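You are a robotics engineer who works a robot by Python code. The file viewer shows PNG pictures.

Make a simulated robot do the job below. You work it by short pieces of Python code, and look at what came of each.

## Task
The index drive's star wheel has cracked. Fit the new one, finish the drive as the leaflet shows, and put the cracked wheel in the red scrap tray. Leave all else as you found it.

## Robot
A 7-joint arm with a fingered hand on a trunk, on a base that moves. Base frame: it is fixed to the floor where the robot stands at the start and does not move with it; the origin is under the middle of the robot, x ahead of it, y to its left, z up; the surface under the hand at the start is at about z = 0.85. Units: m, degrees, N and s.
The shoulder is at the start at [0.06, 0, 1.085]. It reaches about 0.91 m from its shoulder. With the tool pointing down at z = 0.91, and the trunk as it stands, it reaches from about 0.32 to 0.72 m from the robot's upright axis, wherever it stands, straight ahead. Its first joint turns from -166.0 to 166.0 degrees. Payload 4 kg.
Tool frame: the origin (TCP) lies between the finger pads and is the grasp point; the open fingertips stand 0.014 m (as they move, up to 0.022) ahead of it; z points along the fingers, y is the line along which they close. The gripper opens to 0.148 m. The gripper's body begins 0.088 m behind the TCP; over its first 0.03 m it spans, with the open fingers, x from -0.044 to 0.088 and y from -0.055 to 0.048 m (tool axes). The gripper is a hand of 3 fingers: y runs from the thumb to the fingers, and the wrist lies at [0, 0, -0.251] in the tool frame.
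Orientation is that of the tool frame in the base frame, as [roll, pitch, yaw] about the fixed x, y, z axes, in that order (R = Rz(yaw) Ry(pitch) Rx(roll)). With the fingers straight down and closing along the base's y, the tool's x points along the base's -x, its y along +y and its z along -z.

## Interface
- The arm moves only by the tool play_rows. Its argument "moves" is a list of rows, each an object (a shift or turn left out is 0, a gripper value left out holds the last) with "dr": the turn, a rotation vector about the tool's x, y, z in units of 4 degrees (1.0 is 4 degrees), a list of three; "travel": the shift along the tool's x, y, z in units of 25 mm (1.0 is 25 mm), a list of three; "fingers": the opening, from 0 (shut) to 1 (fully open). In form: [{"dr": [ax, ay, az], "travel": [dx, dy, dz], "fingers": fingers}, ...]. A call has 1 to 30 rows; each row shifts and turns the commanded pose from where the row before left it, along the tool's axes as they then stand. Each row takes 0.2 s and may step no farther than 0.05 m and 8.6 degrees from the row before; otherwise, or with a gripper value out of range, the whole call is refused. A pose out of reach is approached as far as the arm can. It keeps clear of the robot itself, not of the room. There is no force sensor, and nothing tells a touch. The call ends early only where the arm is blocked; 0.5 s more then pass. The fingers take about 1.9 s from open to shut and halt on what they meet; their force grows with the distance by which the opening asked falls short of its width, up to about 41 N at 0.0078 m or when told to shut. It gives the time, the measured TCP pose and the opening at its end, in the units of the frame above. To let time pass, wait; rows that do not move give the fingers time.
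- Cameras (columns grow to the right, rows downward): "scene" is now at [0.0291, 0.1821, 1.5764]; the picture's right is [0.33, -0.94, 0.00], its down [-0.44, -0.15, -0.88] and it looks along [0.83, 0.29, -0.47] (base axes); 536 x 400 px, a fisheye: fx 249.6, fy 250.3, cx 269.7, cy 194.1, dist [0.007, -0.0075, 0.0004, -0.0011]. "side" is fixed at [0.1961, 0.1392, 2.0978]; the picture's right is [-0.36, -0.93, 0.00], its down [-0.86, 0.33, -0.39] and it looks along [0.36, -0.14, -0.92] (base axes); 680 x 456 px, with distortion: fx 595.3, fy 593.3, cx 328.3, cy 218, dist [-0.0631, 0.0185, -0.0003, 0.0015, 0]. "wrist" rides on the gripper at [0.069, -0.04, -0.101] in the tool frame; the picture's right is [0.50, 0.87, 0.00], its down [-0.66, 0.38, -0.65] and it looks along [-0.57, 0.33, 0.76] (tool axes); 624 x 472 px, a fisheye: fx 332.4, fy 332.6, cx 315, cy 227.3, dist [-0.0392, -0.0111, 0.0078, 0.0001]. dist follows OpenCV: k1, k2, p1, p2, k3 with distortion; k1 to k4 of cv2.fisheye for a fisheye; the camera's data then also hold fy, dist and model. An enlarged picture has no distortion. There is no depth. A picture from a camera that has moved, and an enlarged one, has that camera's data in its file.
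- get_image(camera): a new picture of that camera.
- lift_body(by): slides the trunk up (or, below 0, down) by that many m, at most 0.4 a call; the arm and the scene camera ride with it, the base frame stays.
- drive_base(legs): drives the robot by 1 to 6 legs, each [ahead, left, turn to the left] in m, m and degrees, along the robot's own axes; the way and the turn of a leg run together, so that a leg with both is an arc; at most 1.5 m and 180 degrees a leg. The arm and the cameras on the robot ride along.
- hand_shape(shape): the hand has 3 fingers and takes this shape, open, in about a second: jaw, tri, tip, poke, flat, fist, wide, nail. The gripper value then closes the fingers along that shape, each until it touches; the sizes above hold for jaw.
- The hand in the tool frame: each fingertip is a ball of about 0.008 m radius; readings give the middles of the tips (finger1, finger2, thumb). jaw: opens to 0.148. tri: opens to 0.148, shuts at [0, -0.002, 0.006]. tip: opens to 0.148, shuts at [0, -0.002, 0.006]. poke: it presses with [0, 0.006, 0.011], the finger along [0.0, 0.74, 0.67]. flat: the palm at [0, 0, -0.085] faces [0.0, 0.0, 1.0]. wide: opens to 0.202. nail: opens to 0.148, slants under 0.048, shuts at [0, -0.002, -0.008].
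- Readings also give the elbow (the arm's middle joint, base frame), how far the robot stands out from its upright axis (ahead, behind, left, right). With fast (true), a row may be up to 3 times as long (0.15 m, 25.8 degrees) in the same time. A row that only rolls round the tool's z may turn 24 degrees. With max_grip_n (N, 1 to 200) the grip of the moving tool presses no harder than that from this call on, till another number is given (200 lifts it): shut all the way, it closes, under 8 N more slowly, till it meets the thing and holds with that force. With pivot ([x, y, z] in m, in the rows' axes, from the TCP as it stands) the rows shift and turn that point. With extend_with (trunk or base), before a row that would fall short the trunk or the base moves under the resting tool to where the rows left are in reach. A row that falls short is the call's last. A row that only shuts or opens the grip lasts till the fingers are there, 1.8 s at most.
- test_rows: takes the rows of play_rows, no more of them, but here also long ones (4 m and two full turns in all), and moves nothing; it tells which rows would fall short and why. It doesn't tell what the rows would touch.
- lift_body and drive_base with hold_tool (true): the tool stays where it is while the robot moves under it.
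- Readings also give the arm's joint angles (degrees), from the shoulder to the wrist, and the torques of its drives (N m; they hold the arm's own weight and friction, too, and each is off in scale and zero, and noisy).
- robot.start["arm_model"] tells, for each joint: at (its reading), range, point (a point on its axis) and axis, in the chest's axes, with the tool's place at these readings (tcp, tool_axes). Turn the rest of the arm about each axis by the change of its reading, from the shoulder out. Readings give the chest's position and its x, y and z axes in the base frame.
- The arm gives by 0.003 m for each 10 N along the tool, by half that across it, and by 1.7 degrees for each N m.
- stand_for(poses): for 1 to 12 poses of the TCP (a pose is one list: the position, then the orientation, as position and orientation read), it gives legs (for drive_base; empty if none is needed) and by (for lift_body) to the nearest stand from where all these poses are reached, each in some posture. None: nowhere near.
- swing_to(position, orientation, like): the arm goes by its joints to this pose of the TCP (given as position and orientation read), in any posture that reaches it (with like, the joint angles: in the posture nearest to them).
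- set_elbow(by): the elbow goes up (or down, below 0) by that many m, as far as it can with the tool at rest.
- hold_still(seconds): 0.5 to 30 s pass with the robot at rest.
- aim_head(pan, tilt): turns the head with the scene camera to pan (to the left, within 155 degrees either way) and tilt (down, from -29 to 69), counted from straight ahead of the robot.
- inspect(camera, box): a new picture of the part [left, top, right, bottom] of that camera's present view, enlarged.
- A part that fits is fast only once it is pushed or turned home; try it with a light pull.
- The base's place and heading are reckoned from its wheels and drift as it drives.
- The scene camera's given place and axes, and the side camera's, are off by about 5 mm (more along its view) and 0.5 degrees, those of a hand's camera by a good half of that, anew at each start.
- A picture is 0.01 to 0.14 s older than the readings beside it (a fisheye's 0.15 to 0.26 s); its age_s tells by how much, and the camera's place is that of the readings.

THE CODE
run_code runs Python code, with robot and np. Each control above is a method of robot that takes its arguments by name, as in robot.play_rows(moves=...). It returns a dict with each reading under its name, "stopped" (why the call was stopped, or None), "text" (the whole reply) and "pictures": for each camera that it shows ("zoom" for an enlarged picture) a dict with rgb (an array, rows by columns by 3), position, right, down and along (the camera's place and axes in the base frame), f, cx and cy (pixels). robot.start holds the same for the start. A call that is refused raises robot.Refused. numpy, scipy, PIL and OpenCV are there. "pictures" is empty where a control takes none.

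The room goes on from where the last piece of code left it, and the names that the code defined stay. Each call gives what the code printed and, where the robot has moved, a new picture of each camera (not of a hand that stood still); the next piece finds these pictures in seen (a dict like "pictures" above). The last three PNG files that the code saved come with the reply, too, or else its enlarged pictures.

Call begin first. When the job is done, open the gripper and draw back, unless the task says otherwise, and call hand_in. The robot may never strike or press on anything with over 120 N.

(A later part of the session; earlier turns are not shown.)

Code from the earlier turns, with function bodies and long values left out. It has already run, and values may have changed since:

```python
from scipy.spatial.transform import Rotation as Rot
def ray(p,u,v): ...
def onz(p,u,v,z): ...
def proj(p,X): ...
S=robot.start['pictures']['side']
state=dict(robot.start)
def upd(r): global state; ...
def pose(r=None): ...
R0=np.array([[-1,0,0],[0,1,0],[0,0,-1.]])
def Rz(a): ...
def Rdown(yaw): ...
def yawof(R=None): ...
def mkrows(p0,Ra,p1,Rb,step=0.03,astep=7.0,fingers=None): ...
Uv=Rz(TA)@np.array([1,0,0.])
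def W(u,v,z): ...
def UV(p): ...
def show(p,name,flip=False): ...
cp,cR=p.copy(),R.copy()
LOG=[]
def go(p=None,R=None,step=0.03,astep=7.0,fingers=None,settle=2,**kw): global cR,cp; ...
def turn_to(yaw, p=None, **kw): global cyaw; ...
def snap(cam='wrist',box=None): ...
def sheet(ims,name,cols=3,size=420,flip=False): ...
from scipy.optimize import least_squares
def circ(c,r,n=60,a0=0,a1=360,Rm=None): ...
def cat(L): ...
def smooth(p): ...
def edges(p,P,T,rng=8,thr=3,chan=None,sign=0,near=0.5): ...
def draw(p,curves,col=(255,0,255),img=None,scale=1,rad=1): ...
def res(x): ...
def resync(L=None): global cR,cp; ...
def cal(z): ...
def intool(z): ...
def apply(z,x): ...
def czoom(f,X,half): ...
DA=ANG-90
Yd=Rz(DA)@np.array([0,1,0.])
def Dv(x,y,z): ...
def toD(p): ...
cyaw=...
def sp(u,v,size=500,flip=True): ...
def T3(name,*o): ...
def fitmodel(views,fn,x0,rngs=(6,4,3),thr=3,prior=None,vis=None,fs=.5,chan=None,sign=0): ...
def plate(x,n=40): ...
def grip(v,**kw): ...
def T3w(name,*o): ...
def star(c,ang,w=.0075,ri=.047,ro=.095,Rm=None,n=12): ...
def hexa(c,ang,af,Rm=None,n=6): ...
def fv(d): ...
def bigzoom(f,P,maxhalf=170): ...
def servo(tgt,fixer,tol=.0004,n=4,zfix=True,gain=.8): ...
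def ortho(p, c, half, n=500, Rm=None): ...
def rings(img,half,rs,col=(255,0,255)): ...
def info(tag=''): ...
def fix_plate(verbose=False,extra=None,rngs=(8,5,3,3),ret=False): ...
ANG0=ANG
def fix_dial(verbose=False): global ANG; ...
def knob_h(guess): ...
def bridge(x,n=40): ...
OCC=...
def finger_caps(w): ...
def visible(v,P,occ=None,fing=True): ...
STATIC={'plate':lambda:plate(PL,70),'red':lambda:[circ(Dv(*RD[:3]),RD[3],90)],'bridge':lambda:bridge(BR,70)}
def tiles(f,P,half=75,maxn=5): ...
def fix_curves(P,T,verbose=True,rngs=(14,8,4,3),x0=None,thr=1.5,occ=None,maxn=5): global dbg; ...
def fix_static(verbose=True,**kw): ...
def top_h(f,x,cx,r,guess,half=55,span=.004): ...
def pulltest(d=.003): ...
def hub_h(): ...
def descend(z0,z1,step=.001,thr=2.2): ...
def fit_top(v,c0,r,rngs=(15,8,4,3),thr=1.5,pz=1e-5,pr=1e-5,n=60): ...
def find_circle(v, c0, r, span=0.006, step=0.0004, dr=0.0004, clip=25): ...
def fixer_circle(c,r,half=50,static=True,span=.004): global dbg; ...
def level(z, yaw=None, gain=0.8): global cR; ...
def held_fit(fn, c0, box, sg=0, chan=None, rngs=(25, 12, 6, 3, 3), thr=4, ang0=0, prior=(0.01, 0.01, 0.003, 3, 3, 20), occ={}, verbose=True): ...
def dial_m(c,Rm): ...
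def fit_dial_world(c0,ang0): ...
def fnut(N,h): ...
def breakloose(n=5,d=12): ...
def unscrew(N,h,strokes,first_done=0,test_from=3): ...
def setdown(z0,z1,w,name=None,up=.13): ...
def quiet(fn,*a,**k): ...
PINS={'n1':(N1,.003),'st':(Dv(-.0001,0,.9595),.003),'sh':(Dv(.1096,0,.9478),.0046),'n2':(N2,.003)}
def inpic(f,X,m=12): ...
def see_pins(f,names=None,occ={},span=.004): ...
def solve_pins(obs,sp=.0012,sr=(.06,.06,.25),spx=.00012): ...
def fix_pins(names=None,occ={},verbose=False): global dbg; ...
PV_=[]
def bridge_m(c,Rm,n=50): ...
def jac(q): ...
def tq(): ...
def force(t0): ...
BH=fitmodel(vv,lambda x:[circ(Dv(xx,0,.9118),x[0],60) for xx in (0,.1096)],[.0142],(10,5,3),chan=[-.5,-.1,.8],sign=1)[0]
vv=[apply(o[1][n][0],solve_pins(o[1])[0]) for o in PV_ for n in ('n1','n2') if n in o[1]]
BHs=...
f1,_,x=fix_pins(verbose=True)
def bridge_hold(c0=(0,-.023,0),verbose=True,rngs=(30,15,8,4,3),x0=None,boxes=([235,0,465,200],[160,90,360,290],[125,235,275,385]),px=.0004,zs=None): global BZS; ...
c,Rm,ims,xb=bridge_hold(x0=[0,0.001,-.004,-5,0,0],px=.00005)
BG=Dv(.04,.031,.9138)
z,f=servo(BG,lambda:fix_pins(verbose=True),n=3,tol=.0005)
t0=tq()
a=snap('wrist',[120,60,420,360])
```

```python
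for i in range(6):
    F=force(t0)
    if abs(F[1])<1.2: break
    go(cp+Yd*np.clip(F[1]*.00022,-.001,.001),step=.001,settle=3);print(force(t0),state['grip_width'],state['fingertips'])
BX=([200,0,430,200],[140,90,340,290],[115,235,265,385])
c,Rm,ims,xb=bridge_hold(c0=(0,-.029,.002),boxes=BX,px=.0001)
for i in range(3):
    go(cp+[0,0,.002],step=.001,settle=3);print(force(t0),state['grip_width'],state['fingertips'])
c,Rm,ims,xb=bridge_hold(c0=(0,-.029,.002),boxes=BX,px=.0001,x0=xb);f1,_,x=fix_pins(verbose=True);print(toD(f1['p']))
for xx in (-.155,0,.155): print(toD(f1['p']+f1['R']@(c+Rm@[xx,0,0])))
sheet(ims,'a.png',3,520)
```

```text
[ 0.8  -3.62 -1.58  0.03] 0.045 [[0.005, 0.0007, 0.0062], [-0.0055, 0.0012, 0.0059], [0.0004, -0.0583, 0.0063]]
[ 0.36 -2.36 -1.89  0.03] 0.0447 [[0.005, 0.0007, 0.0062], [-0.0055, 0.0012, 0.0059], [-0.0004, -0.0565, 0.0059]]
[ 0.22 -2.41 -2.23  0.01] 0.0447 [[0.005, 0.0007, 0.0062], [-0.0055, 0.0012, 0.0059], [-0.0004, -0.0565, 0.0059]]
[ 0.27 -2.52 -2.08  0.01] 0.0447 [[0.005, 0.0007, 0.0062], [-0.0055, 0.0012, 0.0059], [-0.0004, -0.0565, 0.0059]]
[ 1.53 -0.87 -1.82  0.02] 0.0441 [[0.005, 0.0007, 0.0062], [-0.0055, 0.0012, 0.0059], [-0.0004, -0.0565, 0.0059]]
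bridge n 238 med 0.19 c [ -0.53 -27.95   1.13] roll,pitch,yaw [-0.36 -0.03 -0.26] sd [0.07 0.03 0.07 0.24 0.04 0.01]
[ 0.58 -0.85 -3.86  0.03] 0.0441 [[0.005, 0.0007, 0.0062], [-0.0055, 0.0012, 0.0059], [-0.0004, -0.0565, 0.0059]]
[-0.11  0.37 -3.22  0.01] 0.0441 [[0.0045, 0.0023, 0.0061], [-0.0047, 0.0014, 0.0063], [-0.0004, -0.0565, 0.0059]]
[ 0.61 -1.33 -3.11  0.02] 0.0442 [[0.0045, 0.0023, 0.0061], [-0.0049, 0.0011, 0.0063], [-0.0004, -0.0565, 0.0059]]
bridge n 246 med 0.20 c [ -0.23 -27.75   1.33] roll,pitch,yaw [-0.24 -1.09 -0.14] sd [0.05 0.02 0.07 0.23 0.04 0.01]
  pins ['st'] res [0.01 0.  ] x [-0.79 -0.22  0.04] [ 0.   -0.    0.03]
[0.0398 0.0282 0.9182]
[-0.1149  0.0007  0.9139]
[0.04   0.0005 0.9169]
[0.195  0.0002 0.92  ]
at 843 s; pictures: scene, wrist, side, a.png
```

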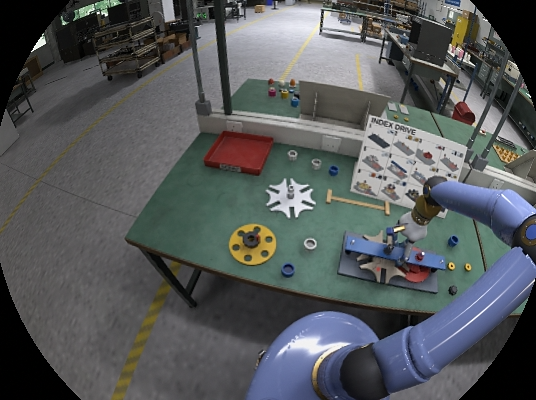

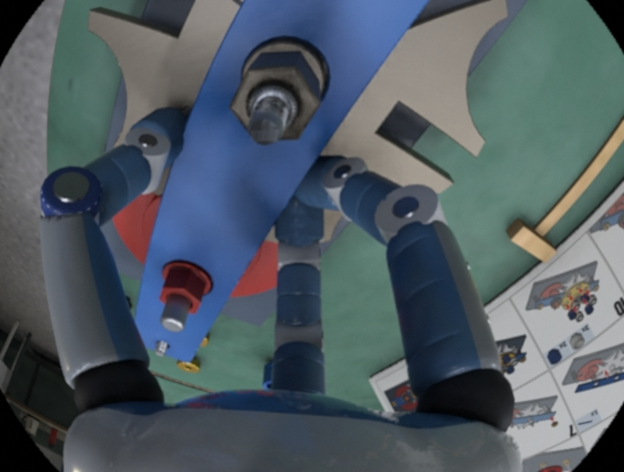

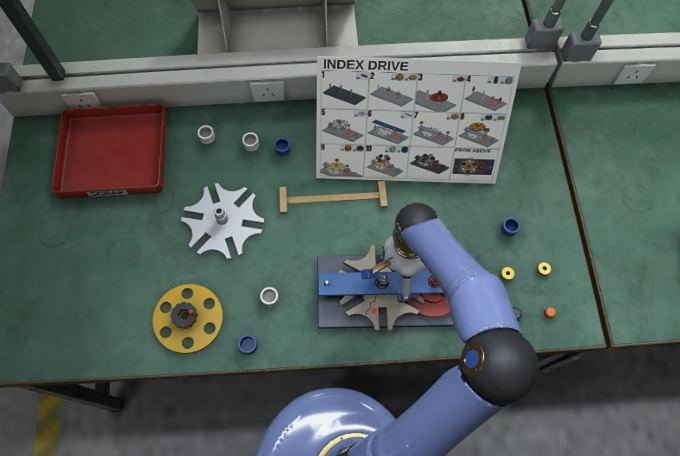

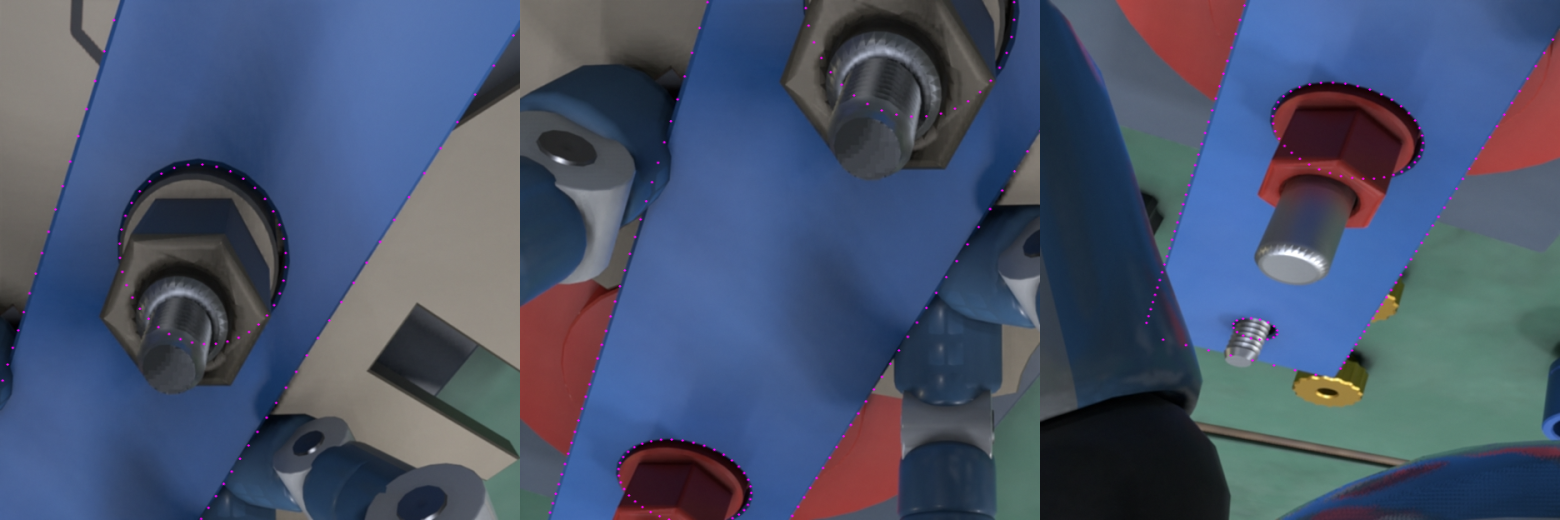

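```python
for i in range(4):
    go(cp+[0,0,.004],step=.001,settle=3);print(force(t0),state['grip_width'],state['fingertips'])
    c,Rm,ims,xb=bridge_hold(c0=(0,-.029,.002),boxes=BX,px=.0001,x0=xb)
    if abs(xb[4])>3: break
sheet(ims,'a.png',3,520);show(snap('side',[305,220,505,350]),'b.png')
```

```text
[-0.11  0.33 -5.43  0.04] 0.044 [[0.0045, 0.0023, 0.0061], [-0.0054, 0.0018, 0.0056], [-0.0004, -0.0565, 0.0059]]
bridge n 239 med 0.21 c [ -0.21 -27.48   1.48] roll,pitch,yaw [-0.06 -1.43 -0.18] sd [0.06 0.03 0.07 0.25 0.05 0.01]
[ 0.24 -0.07 -3.39  0.02] 0.0442 [[0.0045, 0.0023, 0.0061], [-0.0054, 0.0018, 0.0056], [-0.0004, -0.0565, 0.0059]]
bridge n 250 med 0.21 c [ -0.42 -27.51   1.47] roll,pitch,yaw [-0.28 -0.35 -0.21] sd [0.07 0.03 0.08 0.26 0.05 0.01]
[ 0.35 -0.83 -3.45  0.02] 0.0442 [[0.0045, 0.0023, 0.0061], [-0.0054, 0.0018, 0.0056], [-0.0004, -0.0565, 0.0059]]
bridge n 245 med 0.22 c [ -0.57 -27.58   1.64] roll,pitch,yaw [-0.39 -0.51 -0.2 ] sd [0.08 0.03 0.07 0.26 0.04 0.01]
[-0.14  0.34 -3.47  0.  ] 0.0441 [[0.0045, 0.0023, 0.0061], [-0.0054, 0.0018, 0.0056], [-0.0004, -0.0565, 0.0059]]
bridge n 257 med 0.21 c [ -0.4  -27.46   1.68] roll,pitch,yaw [-0.15 -1.13 -0.21] sd [0.05 0.03 0.07 0.25 0.04 0.01]
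at 849 s; pictures: scene, wrist, side, a.png, b.png
```

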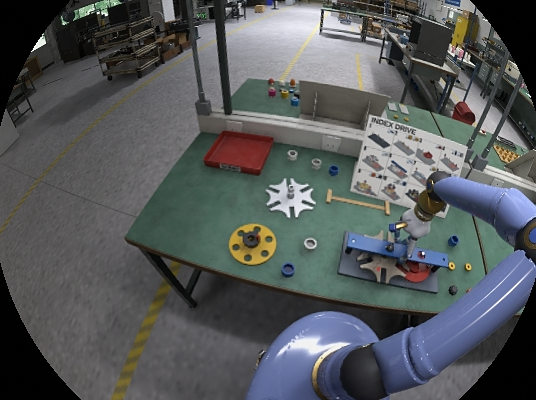

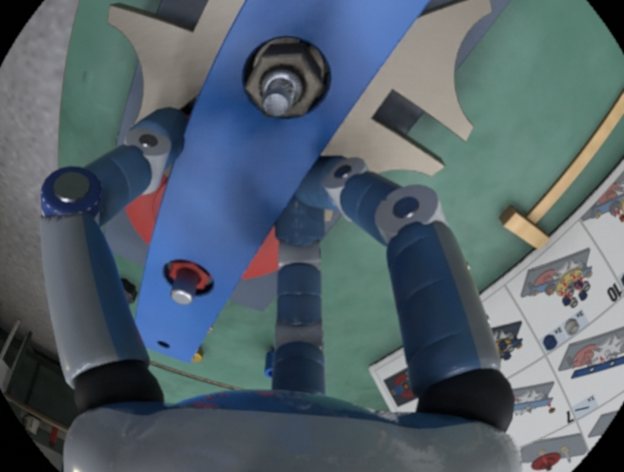

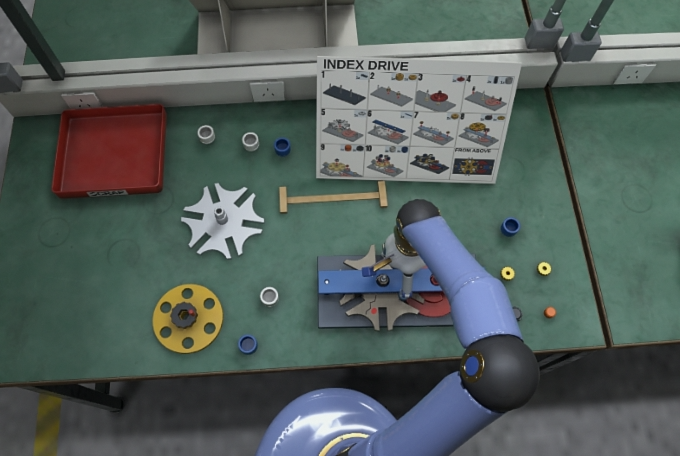

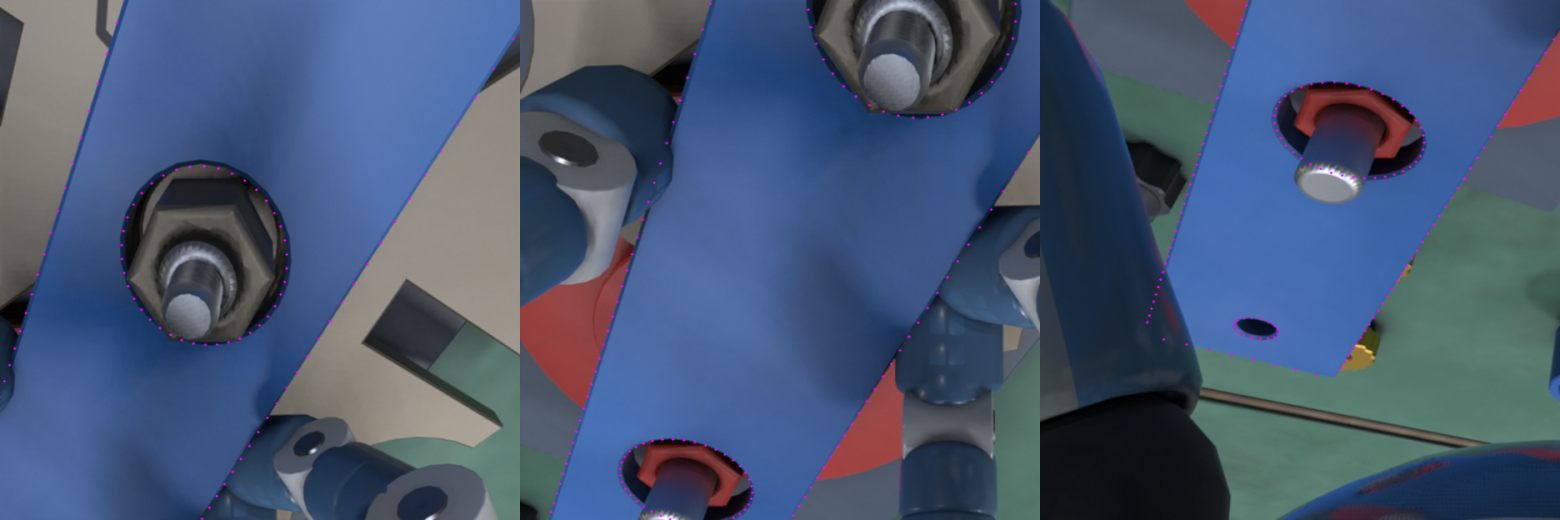

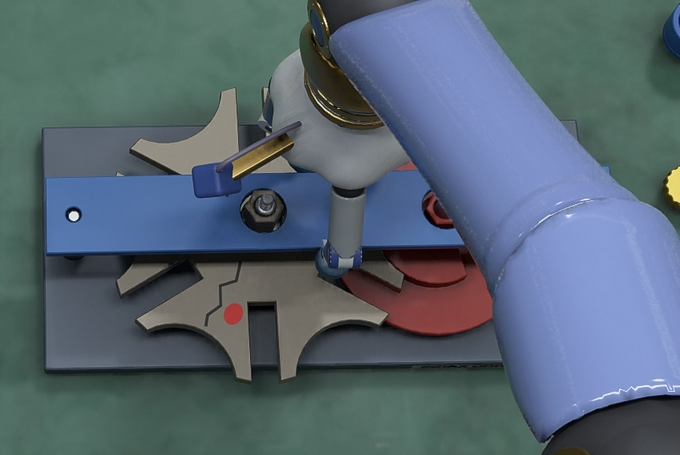

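```python
A_=onz(S,316,178,.85);B_=onz(S,495,183,.85);e_=(B_-A_)/np.linalg.norm(B_-A_);o,r=ray(S,317.5,56.5);t=((A_-o)@e_)/(r@e_);Tp=o+t*r
o2,r2=ray(S,519,64);t2=((B_-o2)@e_)/(r2@e_);print('leaflet top',UV(Tp),UV(o2+t2*r2),UV(A_),UV(B_))
go(cp+[0,0,.03],step=.003);go(cp+[0,0,.025],step=.005)
c,Rm,ims,xb=bridge_hold(c0=(0,-.029,.002),boxes=BX,px=.0001,x0=xb,rngs=(15,6,3))
del OCC['bridge'],OCC['bridge2'],STATIC['bridge']
BP=W(.7275,.115,cp[2])
print(robot.test_rows(moves=mkrows(cp,cR,BP,Rdown(-107),1,170))['text'])
turn_to(-107,BP,step=.012);go(np.r_[cp[:2],.91],step=.01)
c,Rm,ims,xb=bridge_hold(c0=(0,-.029,.002),boxes=BX,px=.0001,x0=xb,rngs=(15,6,3))
f=cal(snap());print([UV(f['p']+f['R']@(c+Rm@[xx,0,0])) for xx in (-.171,0,.171)])
show(snap('side',[250,130,450,260]),'a.png')
```

```text
leaflet top [0.9557 0.1638 1.0648] [ 0.8885 -0.251   1.0951] [0.7731 0.1809 0.85  ] [ 0.7341 -0.2366  0.85  ]
bridge n 249 med 0.36 c [  0.5  -27.83   2.12] roll,pitch,yaw [-3.91 -1.69 -0.14] sd [0.07 0.04 0.09 0.47 0.05 0.02]
every row is in reach
fingertips at the last pose, as now bent (base frame): [[0.734, -0.105, 0.985], [0.731, -0.115, 0.985], [0.676, -0.092, 0.985]]
bridge n 241 med 0.35 c [  0.59 -27.75   2.43] roll,pitch,yaw [-3.76 -2.87 -0.16] sd [0.08 0.04 0.1  0.43 0.06 0.02]
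[array([0.7013, 0.2861, 0.8971]), array([0.7016, 0.1153, 0.9064]), array([ 0.702 , -0.0554,  0.9157])]
at 860 s; pictures: scene, wrist, side, a.png
```

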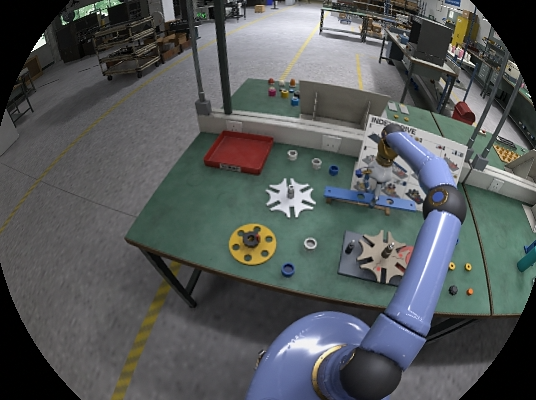

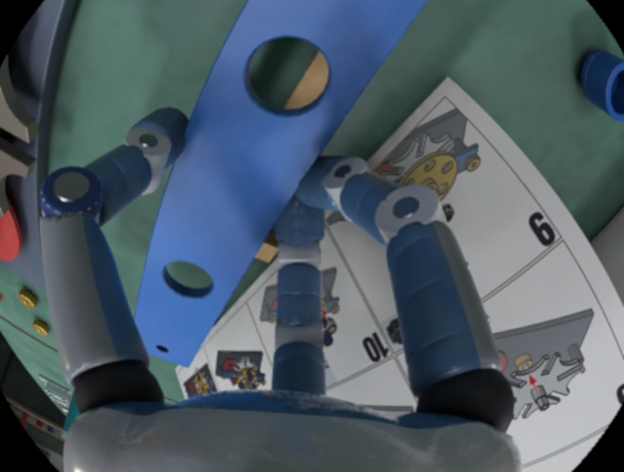

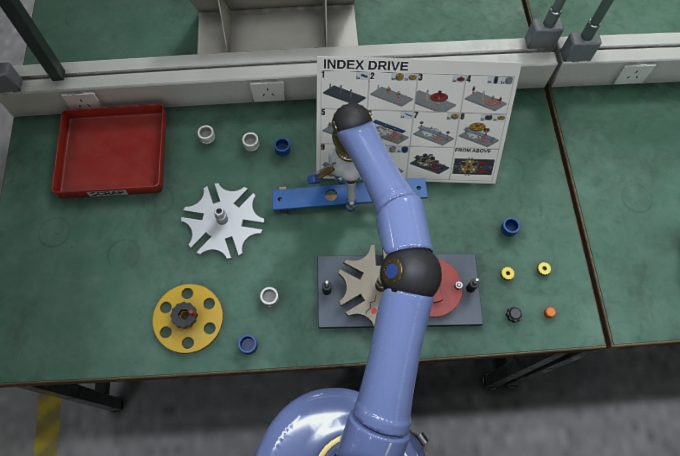

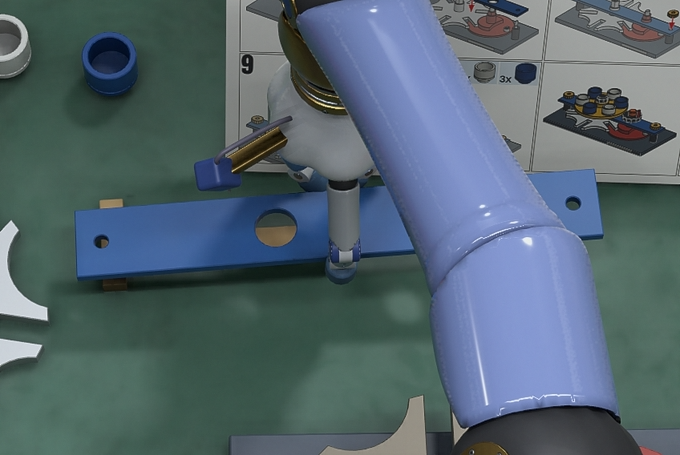

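```python
go(np.r_[cp[:2],.885],step=.005);d=pose()[0][2]-cp[2];print(d)
go(np.r_[cp[:2],.8745],step=.002);t0=tq()
for i in range(8):
    go(cp-[0,0,.001]);F=force(t0);print('%.4f %.4f'%(cp[2],state['position'][2]),F)
    if F[2]>5: break
c,Rm,ims,xb=bridge_hold(c0=(0,-.029,.002),boxes=BX,px=.0001,x0=[0,.001,0,0,0,0],rngs=(30,15,6,3))
f=cal(snap());print([UV(f['p']+f['R']@(c+Rm@[xx,0,0])) for xx in (-.171,0,.171)],state['fingertips'])
sheet(ims,'a.png',3,520)
```

```text
0.00039999999999995595
0.8735 0.8739 [-0.03  0.19  0.04 -0.01]
0.8725 0.8718 [ 0.01 -0.17  0.2   0.01]
0.8715 0.8711 [ 0.   -0.15  0.07  0.02]
0.8705 0.8708 [-0.03  0.07  0.28 -0.01]
0.8695 0.8700 [ 0.13  0.58  1.78 -0.03]
0.8685 0.8699 [0.13 0.19 2.07 0.01]
0.8675 0.8696 [ 1.5   0.58  7.49 -0.  ]
bridge n 272 med 0.32 c [  0.13 -27.59   1.93] roll,pitch,yaw [-3.3   0.1  -0.35] sd [0.07 0.04 0.09 0.4  0.05 0.01]
[array([0.7016, 0.2862, 0.8672]), array([0.7018, 0.1152, 0.8674]), array([ 0.7021, -0.0558,  0.8677])] [[0.0045, 0.0023, 0.0061], [-0.0054, 0.0018, 0.0056], [0.001, -0.0563, 0.0066]]
at 868 s; pictures: scene, wrist, side, a.png
```

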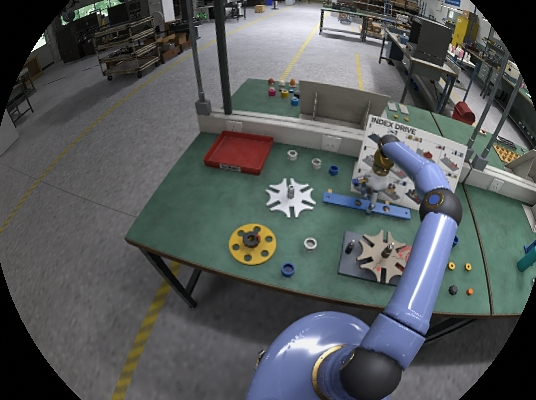

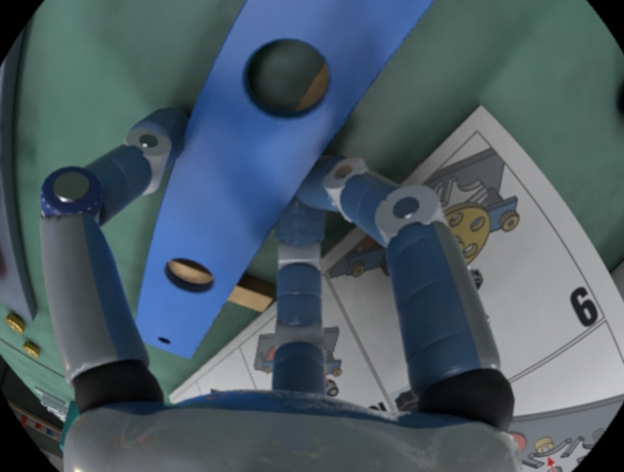

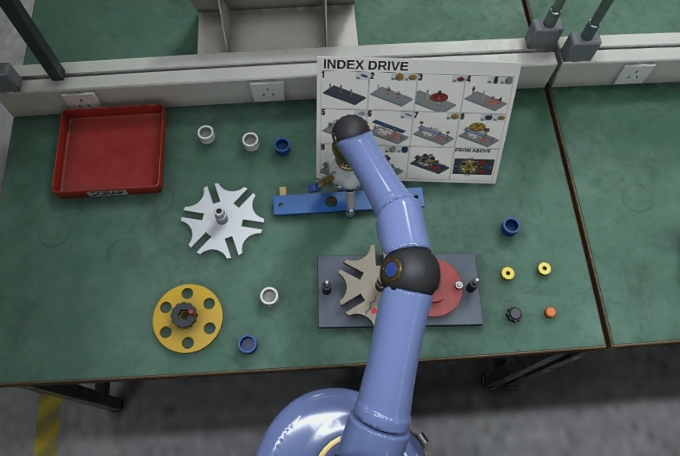

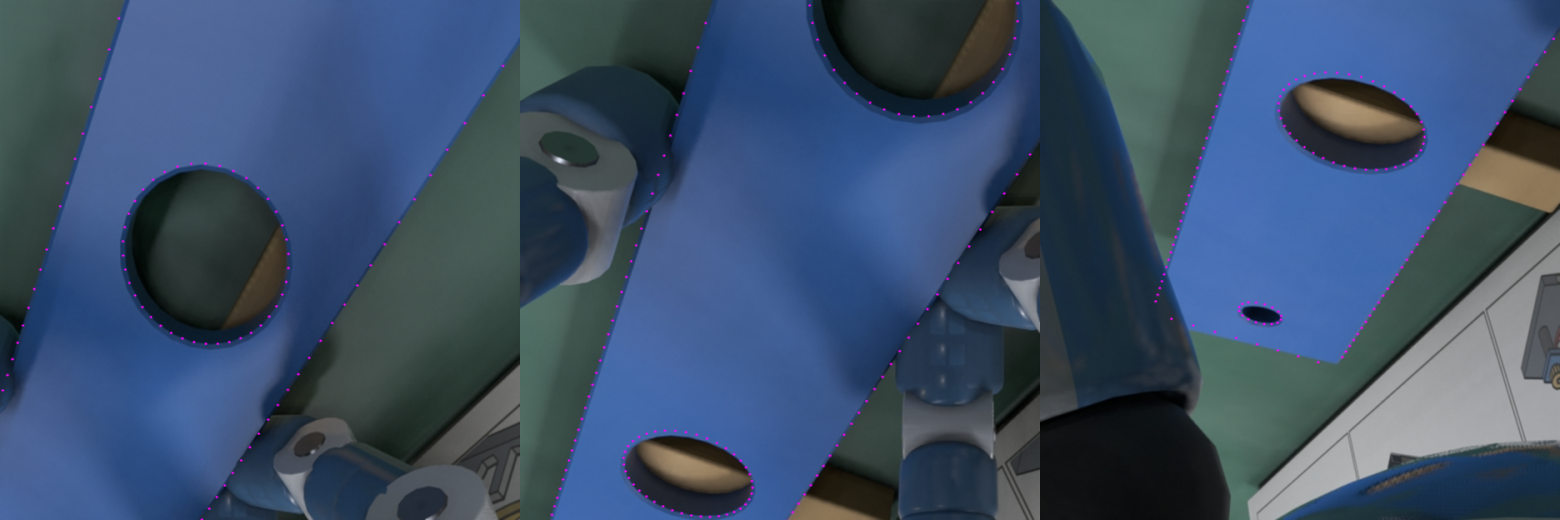

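```python
BRPOSE=(f['p'].copy(),f['R'].copy(),c.copy(),Rm.copy())
go(cp+[0,0,.0012]);t0=tq()
grip(fv(.056),max_grip_n=16);upd(robot.hold_still(seconds=.6));print(state['grip_width'],state['fingertips'],force(t0))
c2,Rm2,ims,xb2=bridge_hold(c0=(0,-.029,.002),boxes=BX,px=.0001,x0=xb,rngs=(30,15,6,3))
sheet(ims,'a.png',3,520)
```

```text
0.0748 [[0.0313, 0.0181, 0.0067], [-0.0312, 0.018, 0.0056], [0.0002, -0.0536, 0.0064]] [-0.5  -0.61  1.35 -0.06]
bridge n 264 med 0.29 c [  0.47 -22.85   1.82] roll,pitch,yaw [-0.68  0.2  -0.09] sd [0.07 0.06 0.12 0.66 0.05 0.01]
at 872 s; pictures: scene, wrist, side, a.png
```

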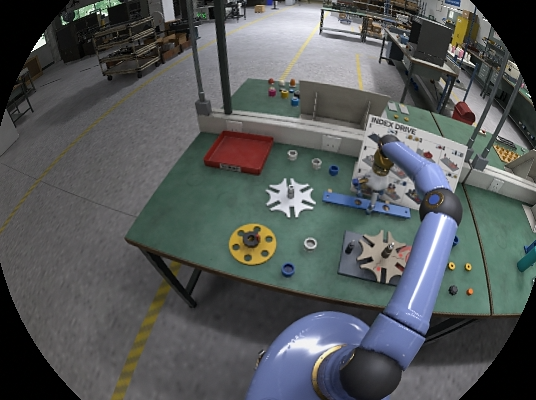

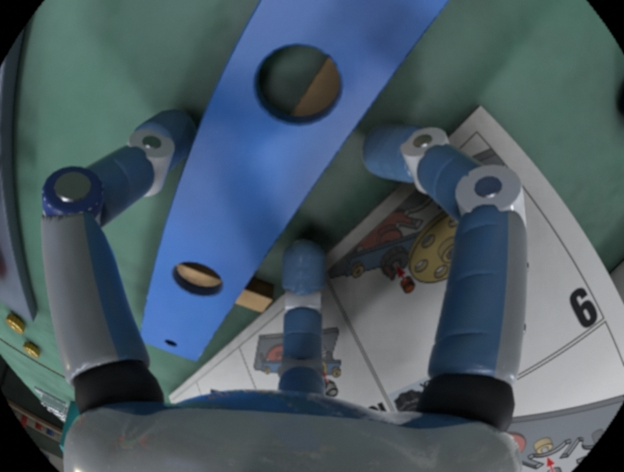

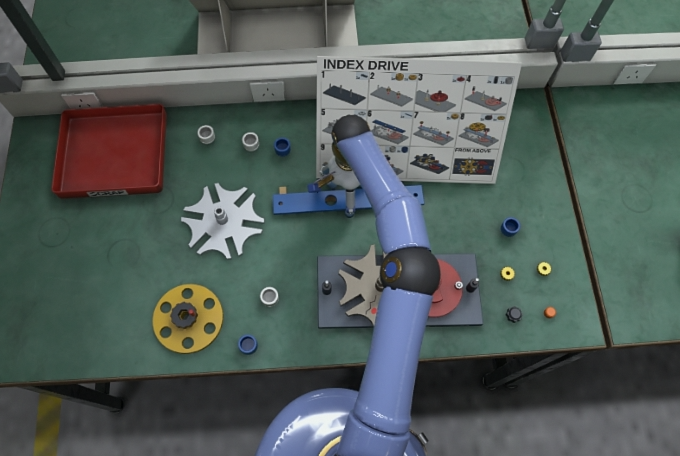

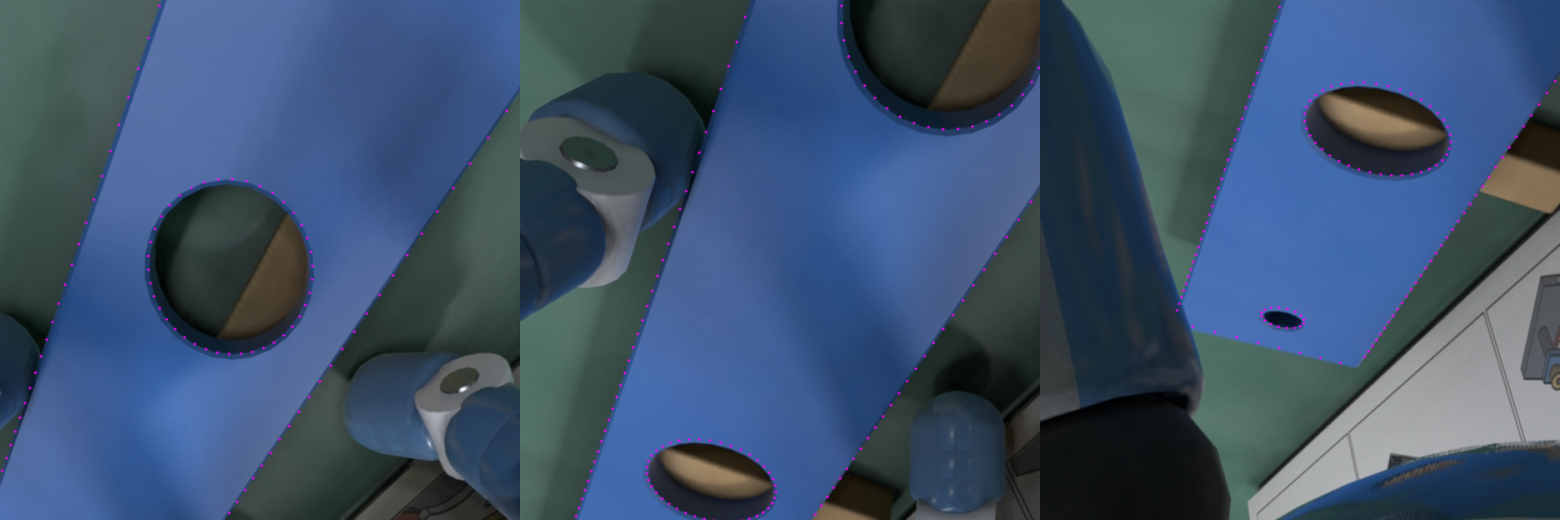

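```python
go(cp-.008*Uv,step=.001,fingers=fv(.092));print(state['grip_width'],state['fingertips'],force(t0))
go(cp-.0195*Uv,step=.002);print(state['grip_width'],state['fingertips'],force(t0))
go(cp+.008*Uv,step=.002)
c2,Rm2,ims,xb2=bridge_hold(c0=(0,-.013,.002),boxes=([235,0,465,200],[160,90,360,290],[125,235,275,385]),px=.0001,rngs=(40,20,10,5,3))
f=cal(snap());print([UV(f['p']+f['R']@(c2+Rm2@[xx,0,0])) for xx in (-.171,0,.171)])
BRW=(f['p']+f['R']@c2,f['R']@Rm2)
go(cp+[0,0,.03],step=.005);go(cp+[0,0,.08]-.03*Uv)
sheet(ims,'a.png',3,520)
```

```text
0.0928 [[0.0469, 0.0269, 0.0058], [-0.0472, 0.0278, 0.0053], [-0.0003, -0.0548, 0.006]] [-0.64  0.88  0.96 -0.07]
0.0929 [[0.0469, 0.0269, 0.0058], [-0.0472, 0.0278, 0.0053], [-0.0003, -0.0548, 0.006]] [-0.72  1.86  1.36 -0.04]
bridge n 253 med 0.17 c [  0.72 -11.51   2.03] roll,pitch,yaw [ 2.06  0.22 -0.5 ] sd [0.08 0.02 0.12 0.24 0.04 0.01]
[array([0.6996, 0.2863, 0.8693]), array([0.699 , 0.1153, 0.8692]), array([ 0.6984, -0.0557,  0.8691])]
at 883 s; pictures: scene, wrist, side, a.png
```

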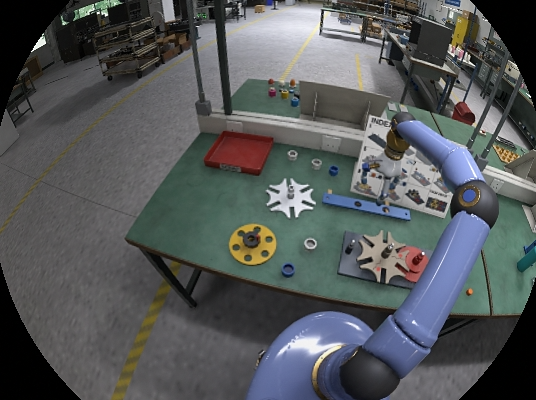

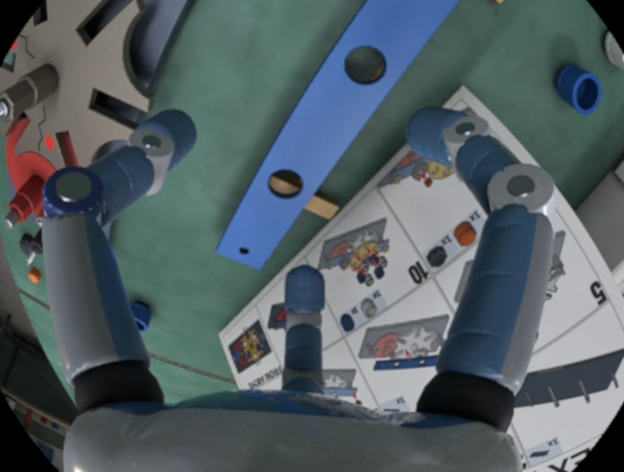

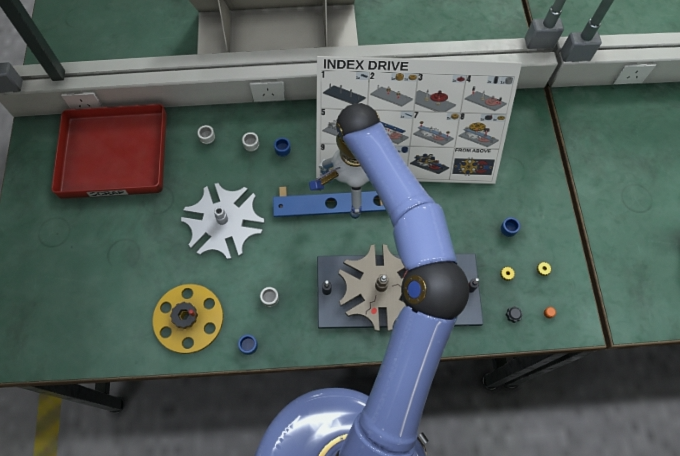

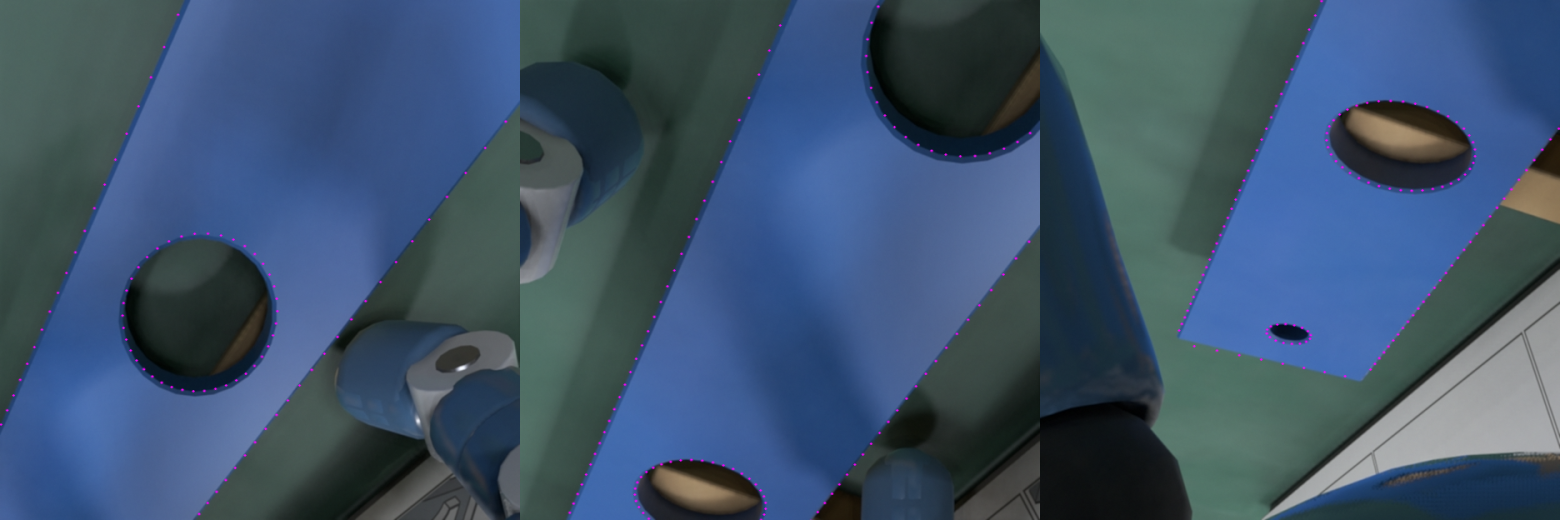

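```python
LOG.clear();grip(1);turn_to(-50,Dv(.04,-.05,1.05));go(cp+[0,0,.01]);go(cp-[0,0,.01]);resync()
f,_,x=fix_pins(verbose=True);O1=apply(czoom(f,Dv(.0,0,.892),110),x);O2=apply(czoom(f,Dv(.11,0,.892),90),x)
show(ortho(O1,Dv(0,0,.892),.11,700),'a.png');show(O2,'b.png',True);show(snap('side',[305,220,505,350]),'c.png')
```

```text
resync 3 [ 2.2757 -0.1564  3.7   ] [-0.0808 -0.1112 -0.0999]
  pins ['n1', 'st', 'sh', 'n2'] res [-0.29 -0.24  0.93  0.39  0.12 -0.06 -0.18  0.02] x [-0.87  0.33  2.43] [ 0.49 -0.1   0.15]
at 888 s; pictures: scene, wrist, side, a.png, b.png, c.png
```

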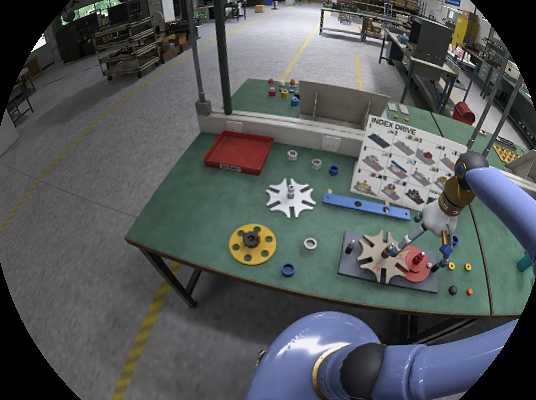

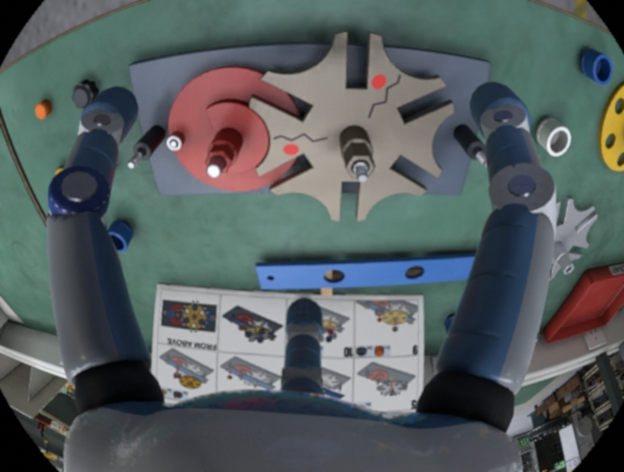

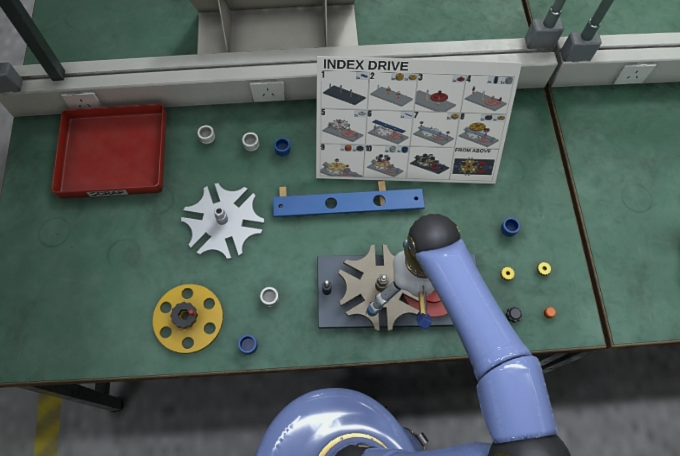

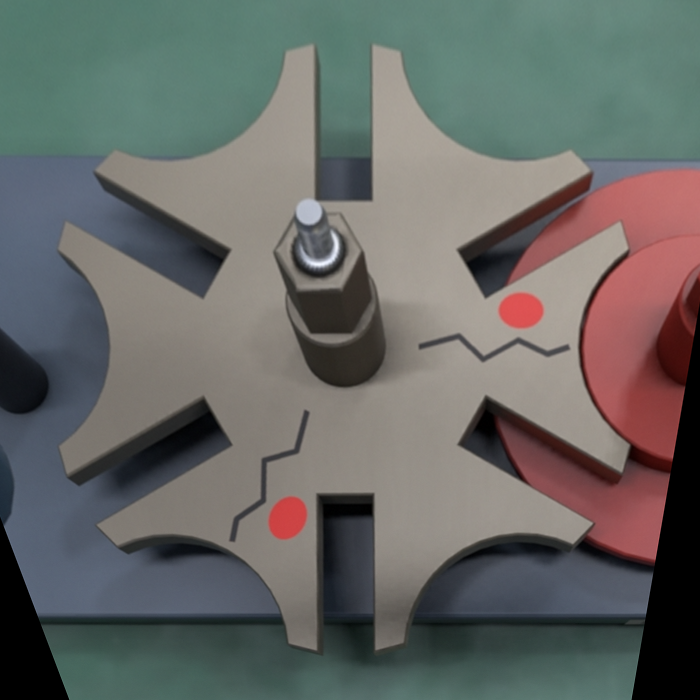

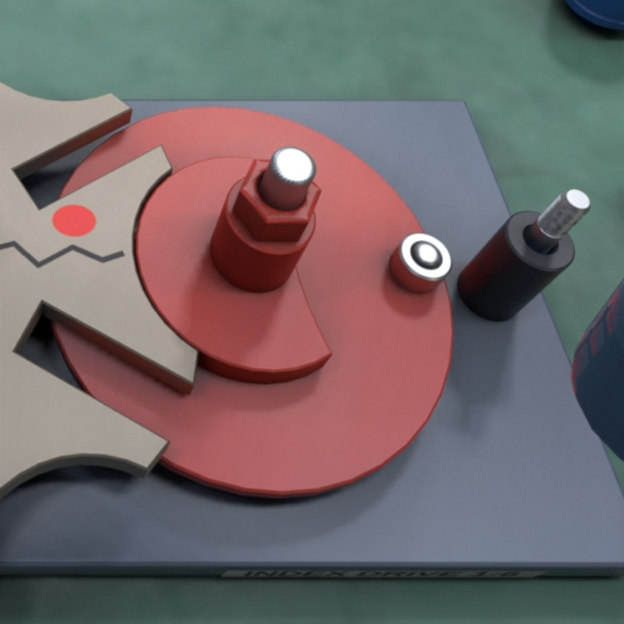

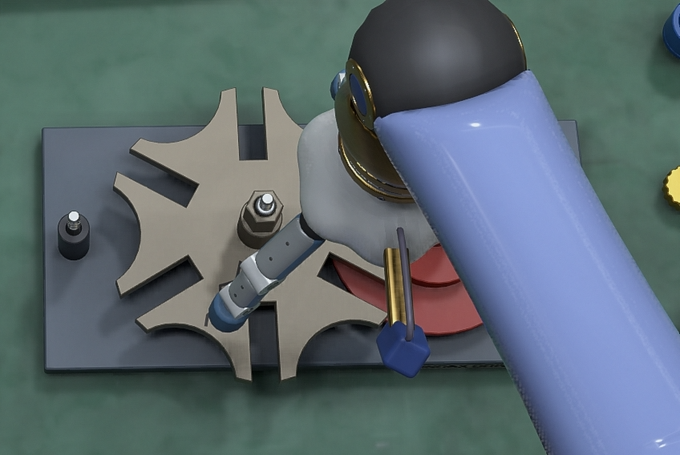

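```python
STT=PINS['st'][0];fst=fixer_circle(STT,.003,30,static=False)
grip(fv(.042));go(Dv(0,0,.99));servo(Dv(0,0,.99),fst,n=1,zfix=False)
go(cp-[0,0,.05],step=.005)
z,f=servo(Dv(0,0,.939),lambda:fix_pins(['st','sh'],verbose=True),n=3,tol=.0005);info();t0=tq()
grip(0,max_grip_n=30);print(state['grip_width'],state['fingertips'],force(t0))
def star_m(c,Rm): return star(c,0,.0088,.046,.094,Rm,14)
def star_hold(c0=(0,0,.047),ang0=None,x0=None,rngs=(25,12,6,3,3),verbose=True,sgn=-1,chan=[.5,.3,.2],boxes=([150,0,330,180],[290,0,470,180],[165,110,445,390])):
    ang0=ANG0-cyaw if ang0 is None else ang0;zs=[]
    for b in boxes:
        z=intool(snap('wrist',b));z['p']=np.zeros(3);z['R']=np.eye(3);smooth(z);zs.append(z)
    x=np.zeros(6) if x0 is None else np.array(x0,float)
    mk=lambda x:(np.array(c0)+x[:3],Rot.from_rotvec(np.radians([x[3],x[4],0])).as_matrix()@R0.T@Rz(ang0+x[5]))
    mod=lambda x:cat(star_m(*mk(x)))
    for rng in rngs:
        P,T=mod(x);E=[]
        for z in zs:
            e,n,ok=edges(z,P,T,rng,3,chan=chan,sign=sgn,near=.3);E.append((e,n,ok&visible(z,P,{})))
        s=least_squares(lambda x:np.concatenate([((proj(z,mod(x)[0])-e)*n).sum(1)[ok] for z,(e,n,ok) in zip(zs,E)]+[x/np.array([.005,.005,.005,4,4,5])]),x,loss='cauchy',f_scale=max(.7,rng/5),x_scale=[1e-3]*3+[1]*3);x=s.x
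    c,Rm=mk(x);sd=np.sqrt(np.diag(np.linalg.inv(s.jac.T@s.jac)))
    if verbose: print('star n',len(s.fun),'med %.2f'%np.median(np.abs(s.fun)),'c',np.round(c*1000,2),'rx,ry,yaw',x[3:].round(2),'sd',np.round(sd*[1e3,1e3,1e3,1,1,1],2))
    return c,Rm,[draw(z,[mod(x)],rad=1.2) for z in zs],x
c,Rm,ims,xs_=star_hold();f,_,x=fix_pins(['st','sh'],verbose=True);print('seat',toD(f['p']+f['R']@c),toD(f['p']),'yaw',yawof(f['R']))
for i in range(3):
    go(cp+[0,0,.004],step=.001);print(force(t0),state['grip_width'])
c,Rm,ims2,xs_=star_hold(x0=xs_);sheet(ims+ims2,'a.png',3,480)
```

```text
servo e [-0.76 -0.19  0.  ] tilt [-0.17  0.06] corr [ 0.  -0.1  0. ] [0. 0. 0.]
 servo e [-0.18  0.25  0.  ] tilt [-0.15  0.08] corr [ 0.2 -0.4  0. ] [0. 0. 0.]
  pins [] res [] x [0. 0. 0.] [0. 0. 0.]
 servo e [0.88 0.21 2.58] tilt [-0.15  0.11] corr [0. 0. 0.] [0. 0. 0.]
  pins [] res [] x [0. 0. 0.] [0. 0. 0.]
 servo e [ 0.41 -1.24  1.52] tilt [-0.19  0.09] corr [0. 0. 0.] [0. 0. 0.]
  pins [] res [] x [0. 0. 0.] [0. 0. 0.]
 servo e [-0.1   0.71 -1.72] tilt [-0.17  0.06] corr [0. 0. 0.] [0. 0. 0.]
  pins [] res [] x [0. 0. 0.] [0. 0. 0.]
 servo e [-0.88  0.49  1.21] tilt [-0.11  0.05] corr [0. 0. 0.] [0. 0. 0.]
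 lag [ 0.3 -1.  -3.9] dyaw -0.0 w 0.0409 tq [0.27, -15.29, 4.63, -5.45, 0.08, 0.07, -0.07] q7 -29.7
0.015 [[0.0133, 0.0086, 0.0057], [-0.0129, 0.0074, 0.0058], [-0.0008, -0.0149, 0.0054]] [ 0.04 -0.37 -5.34 -0.  ]
star n 128 med 0.38 c [-0.37  1.22 45.73] rx,ry,yaw [-0.32 -3.5  -0.12] sd [0.08 0.07 0.26 0.22 0.31 0.06]
  pins [] res [] x [0. 0. 0.] [0. 0. 0.]
seat [-0.0006  0.0019  0.8917] [0.0003 0.001  0.9374] yaw -50.104395009834846
[ 1.03 -0.79 -4.9   0.  ] 0.0151
[ 0.06 -0.16 -5.36  0.  ] 0.0151
[-0.49  0.67 -5.54  0.01] 0.0151
star n 132 med 0.51 c [-0.46  1.   45.36] rx,ry,yaw [-0.07 -4.43  0.58] sd [0.09 0.09 0.34 0.28 0.45 0.06]
at 904 s; pictures: scene, wrist, side, a.png
```

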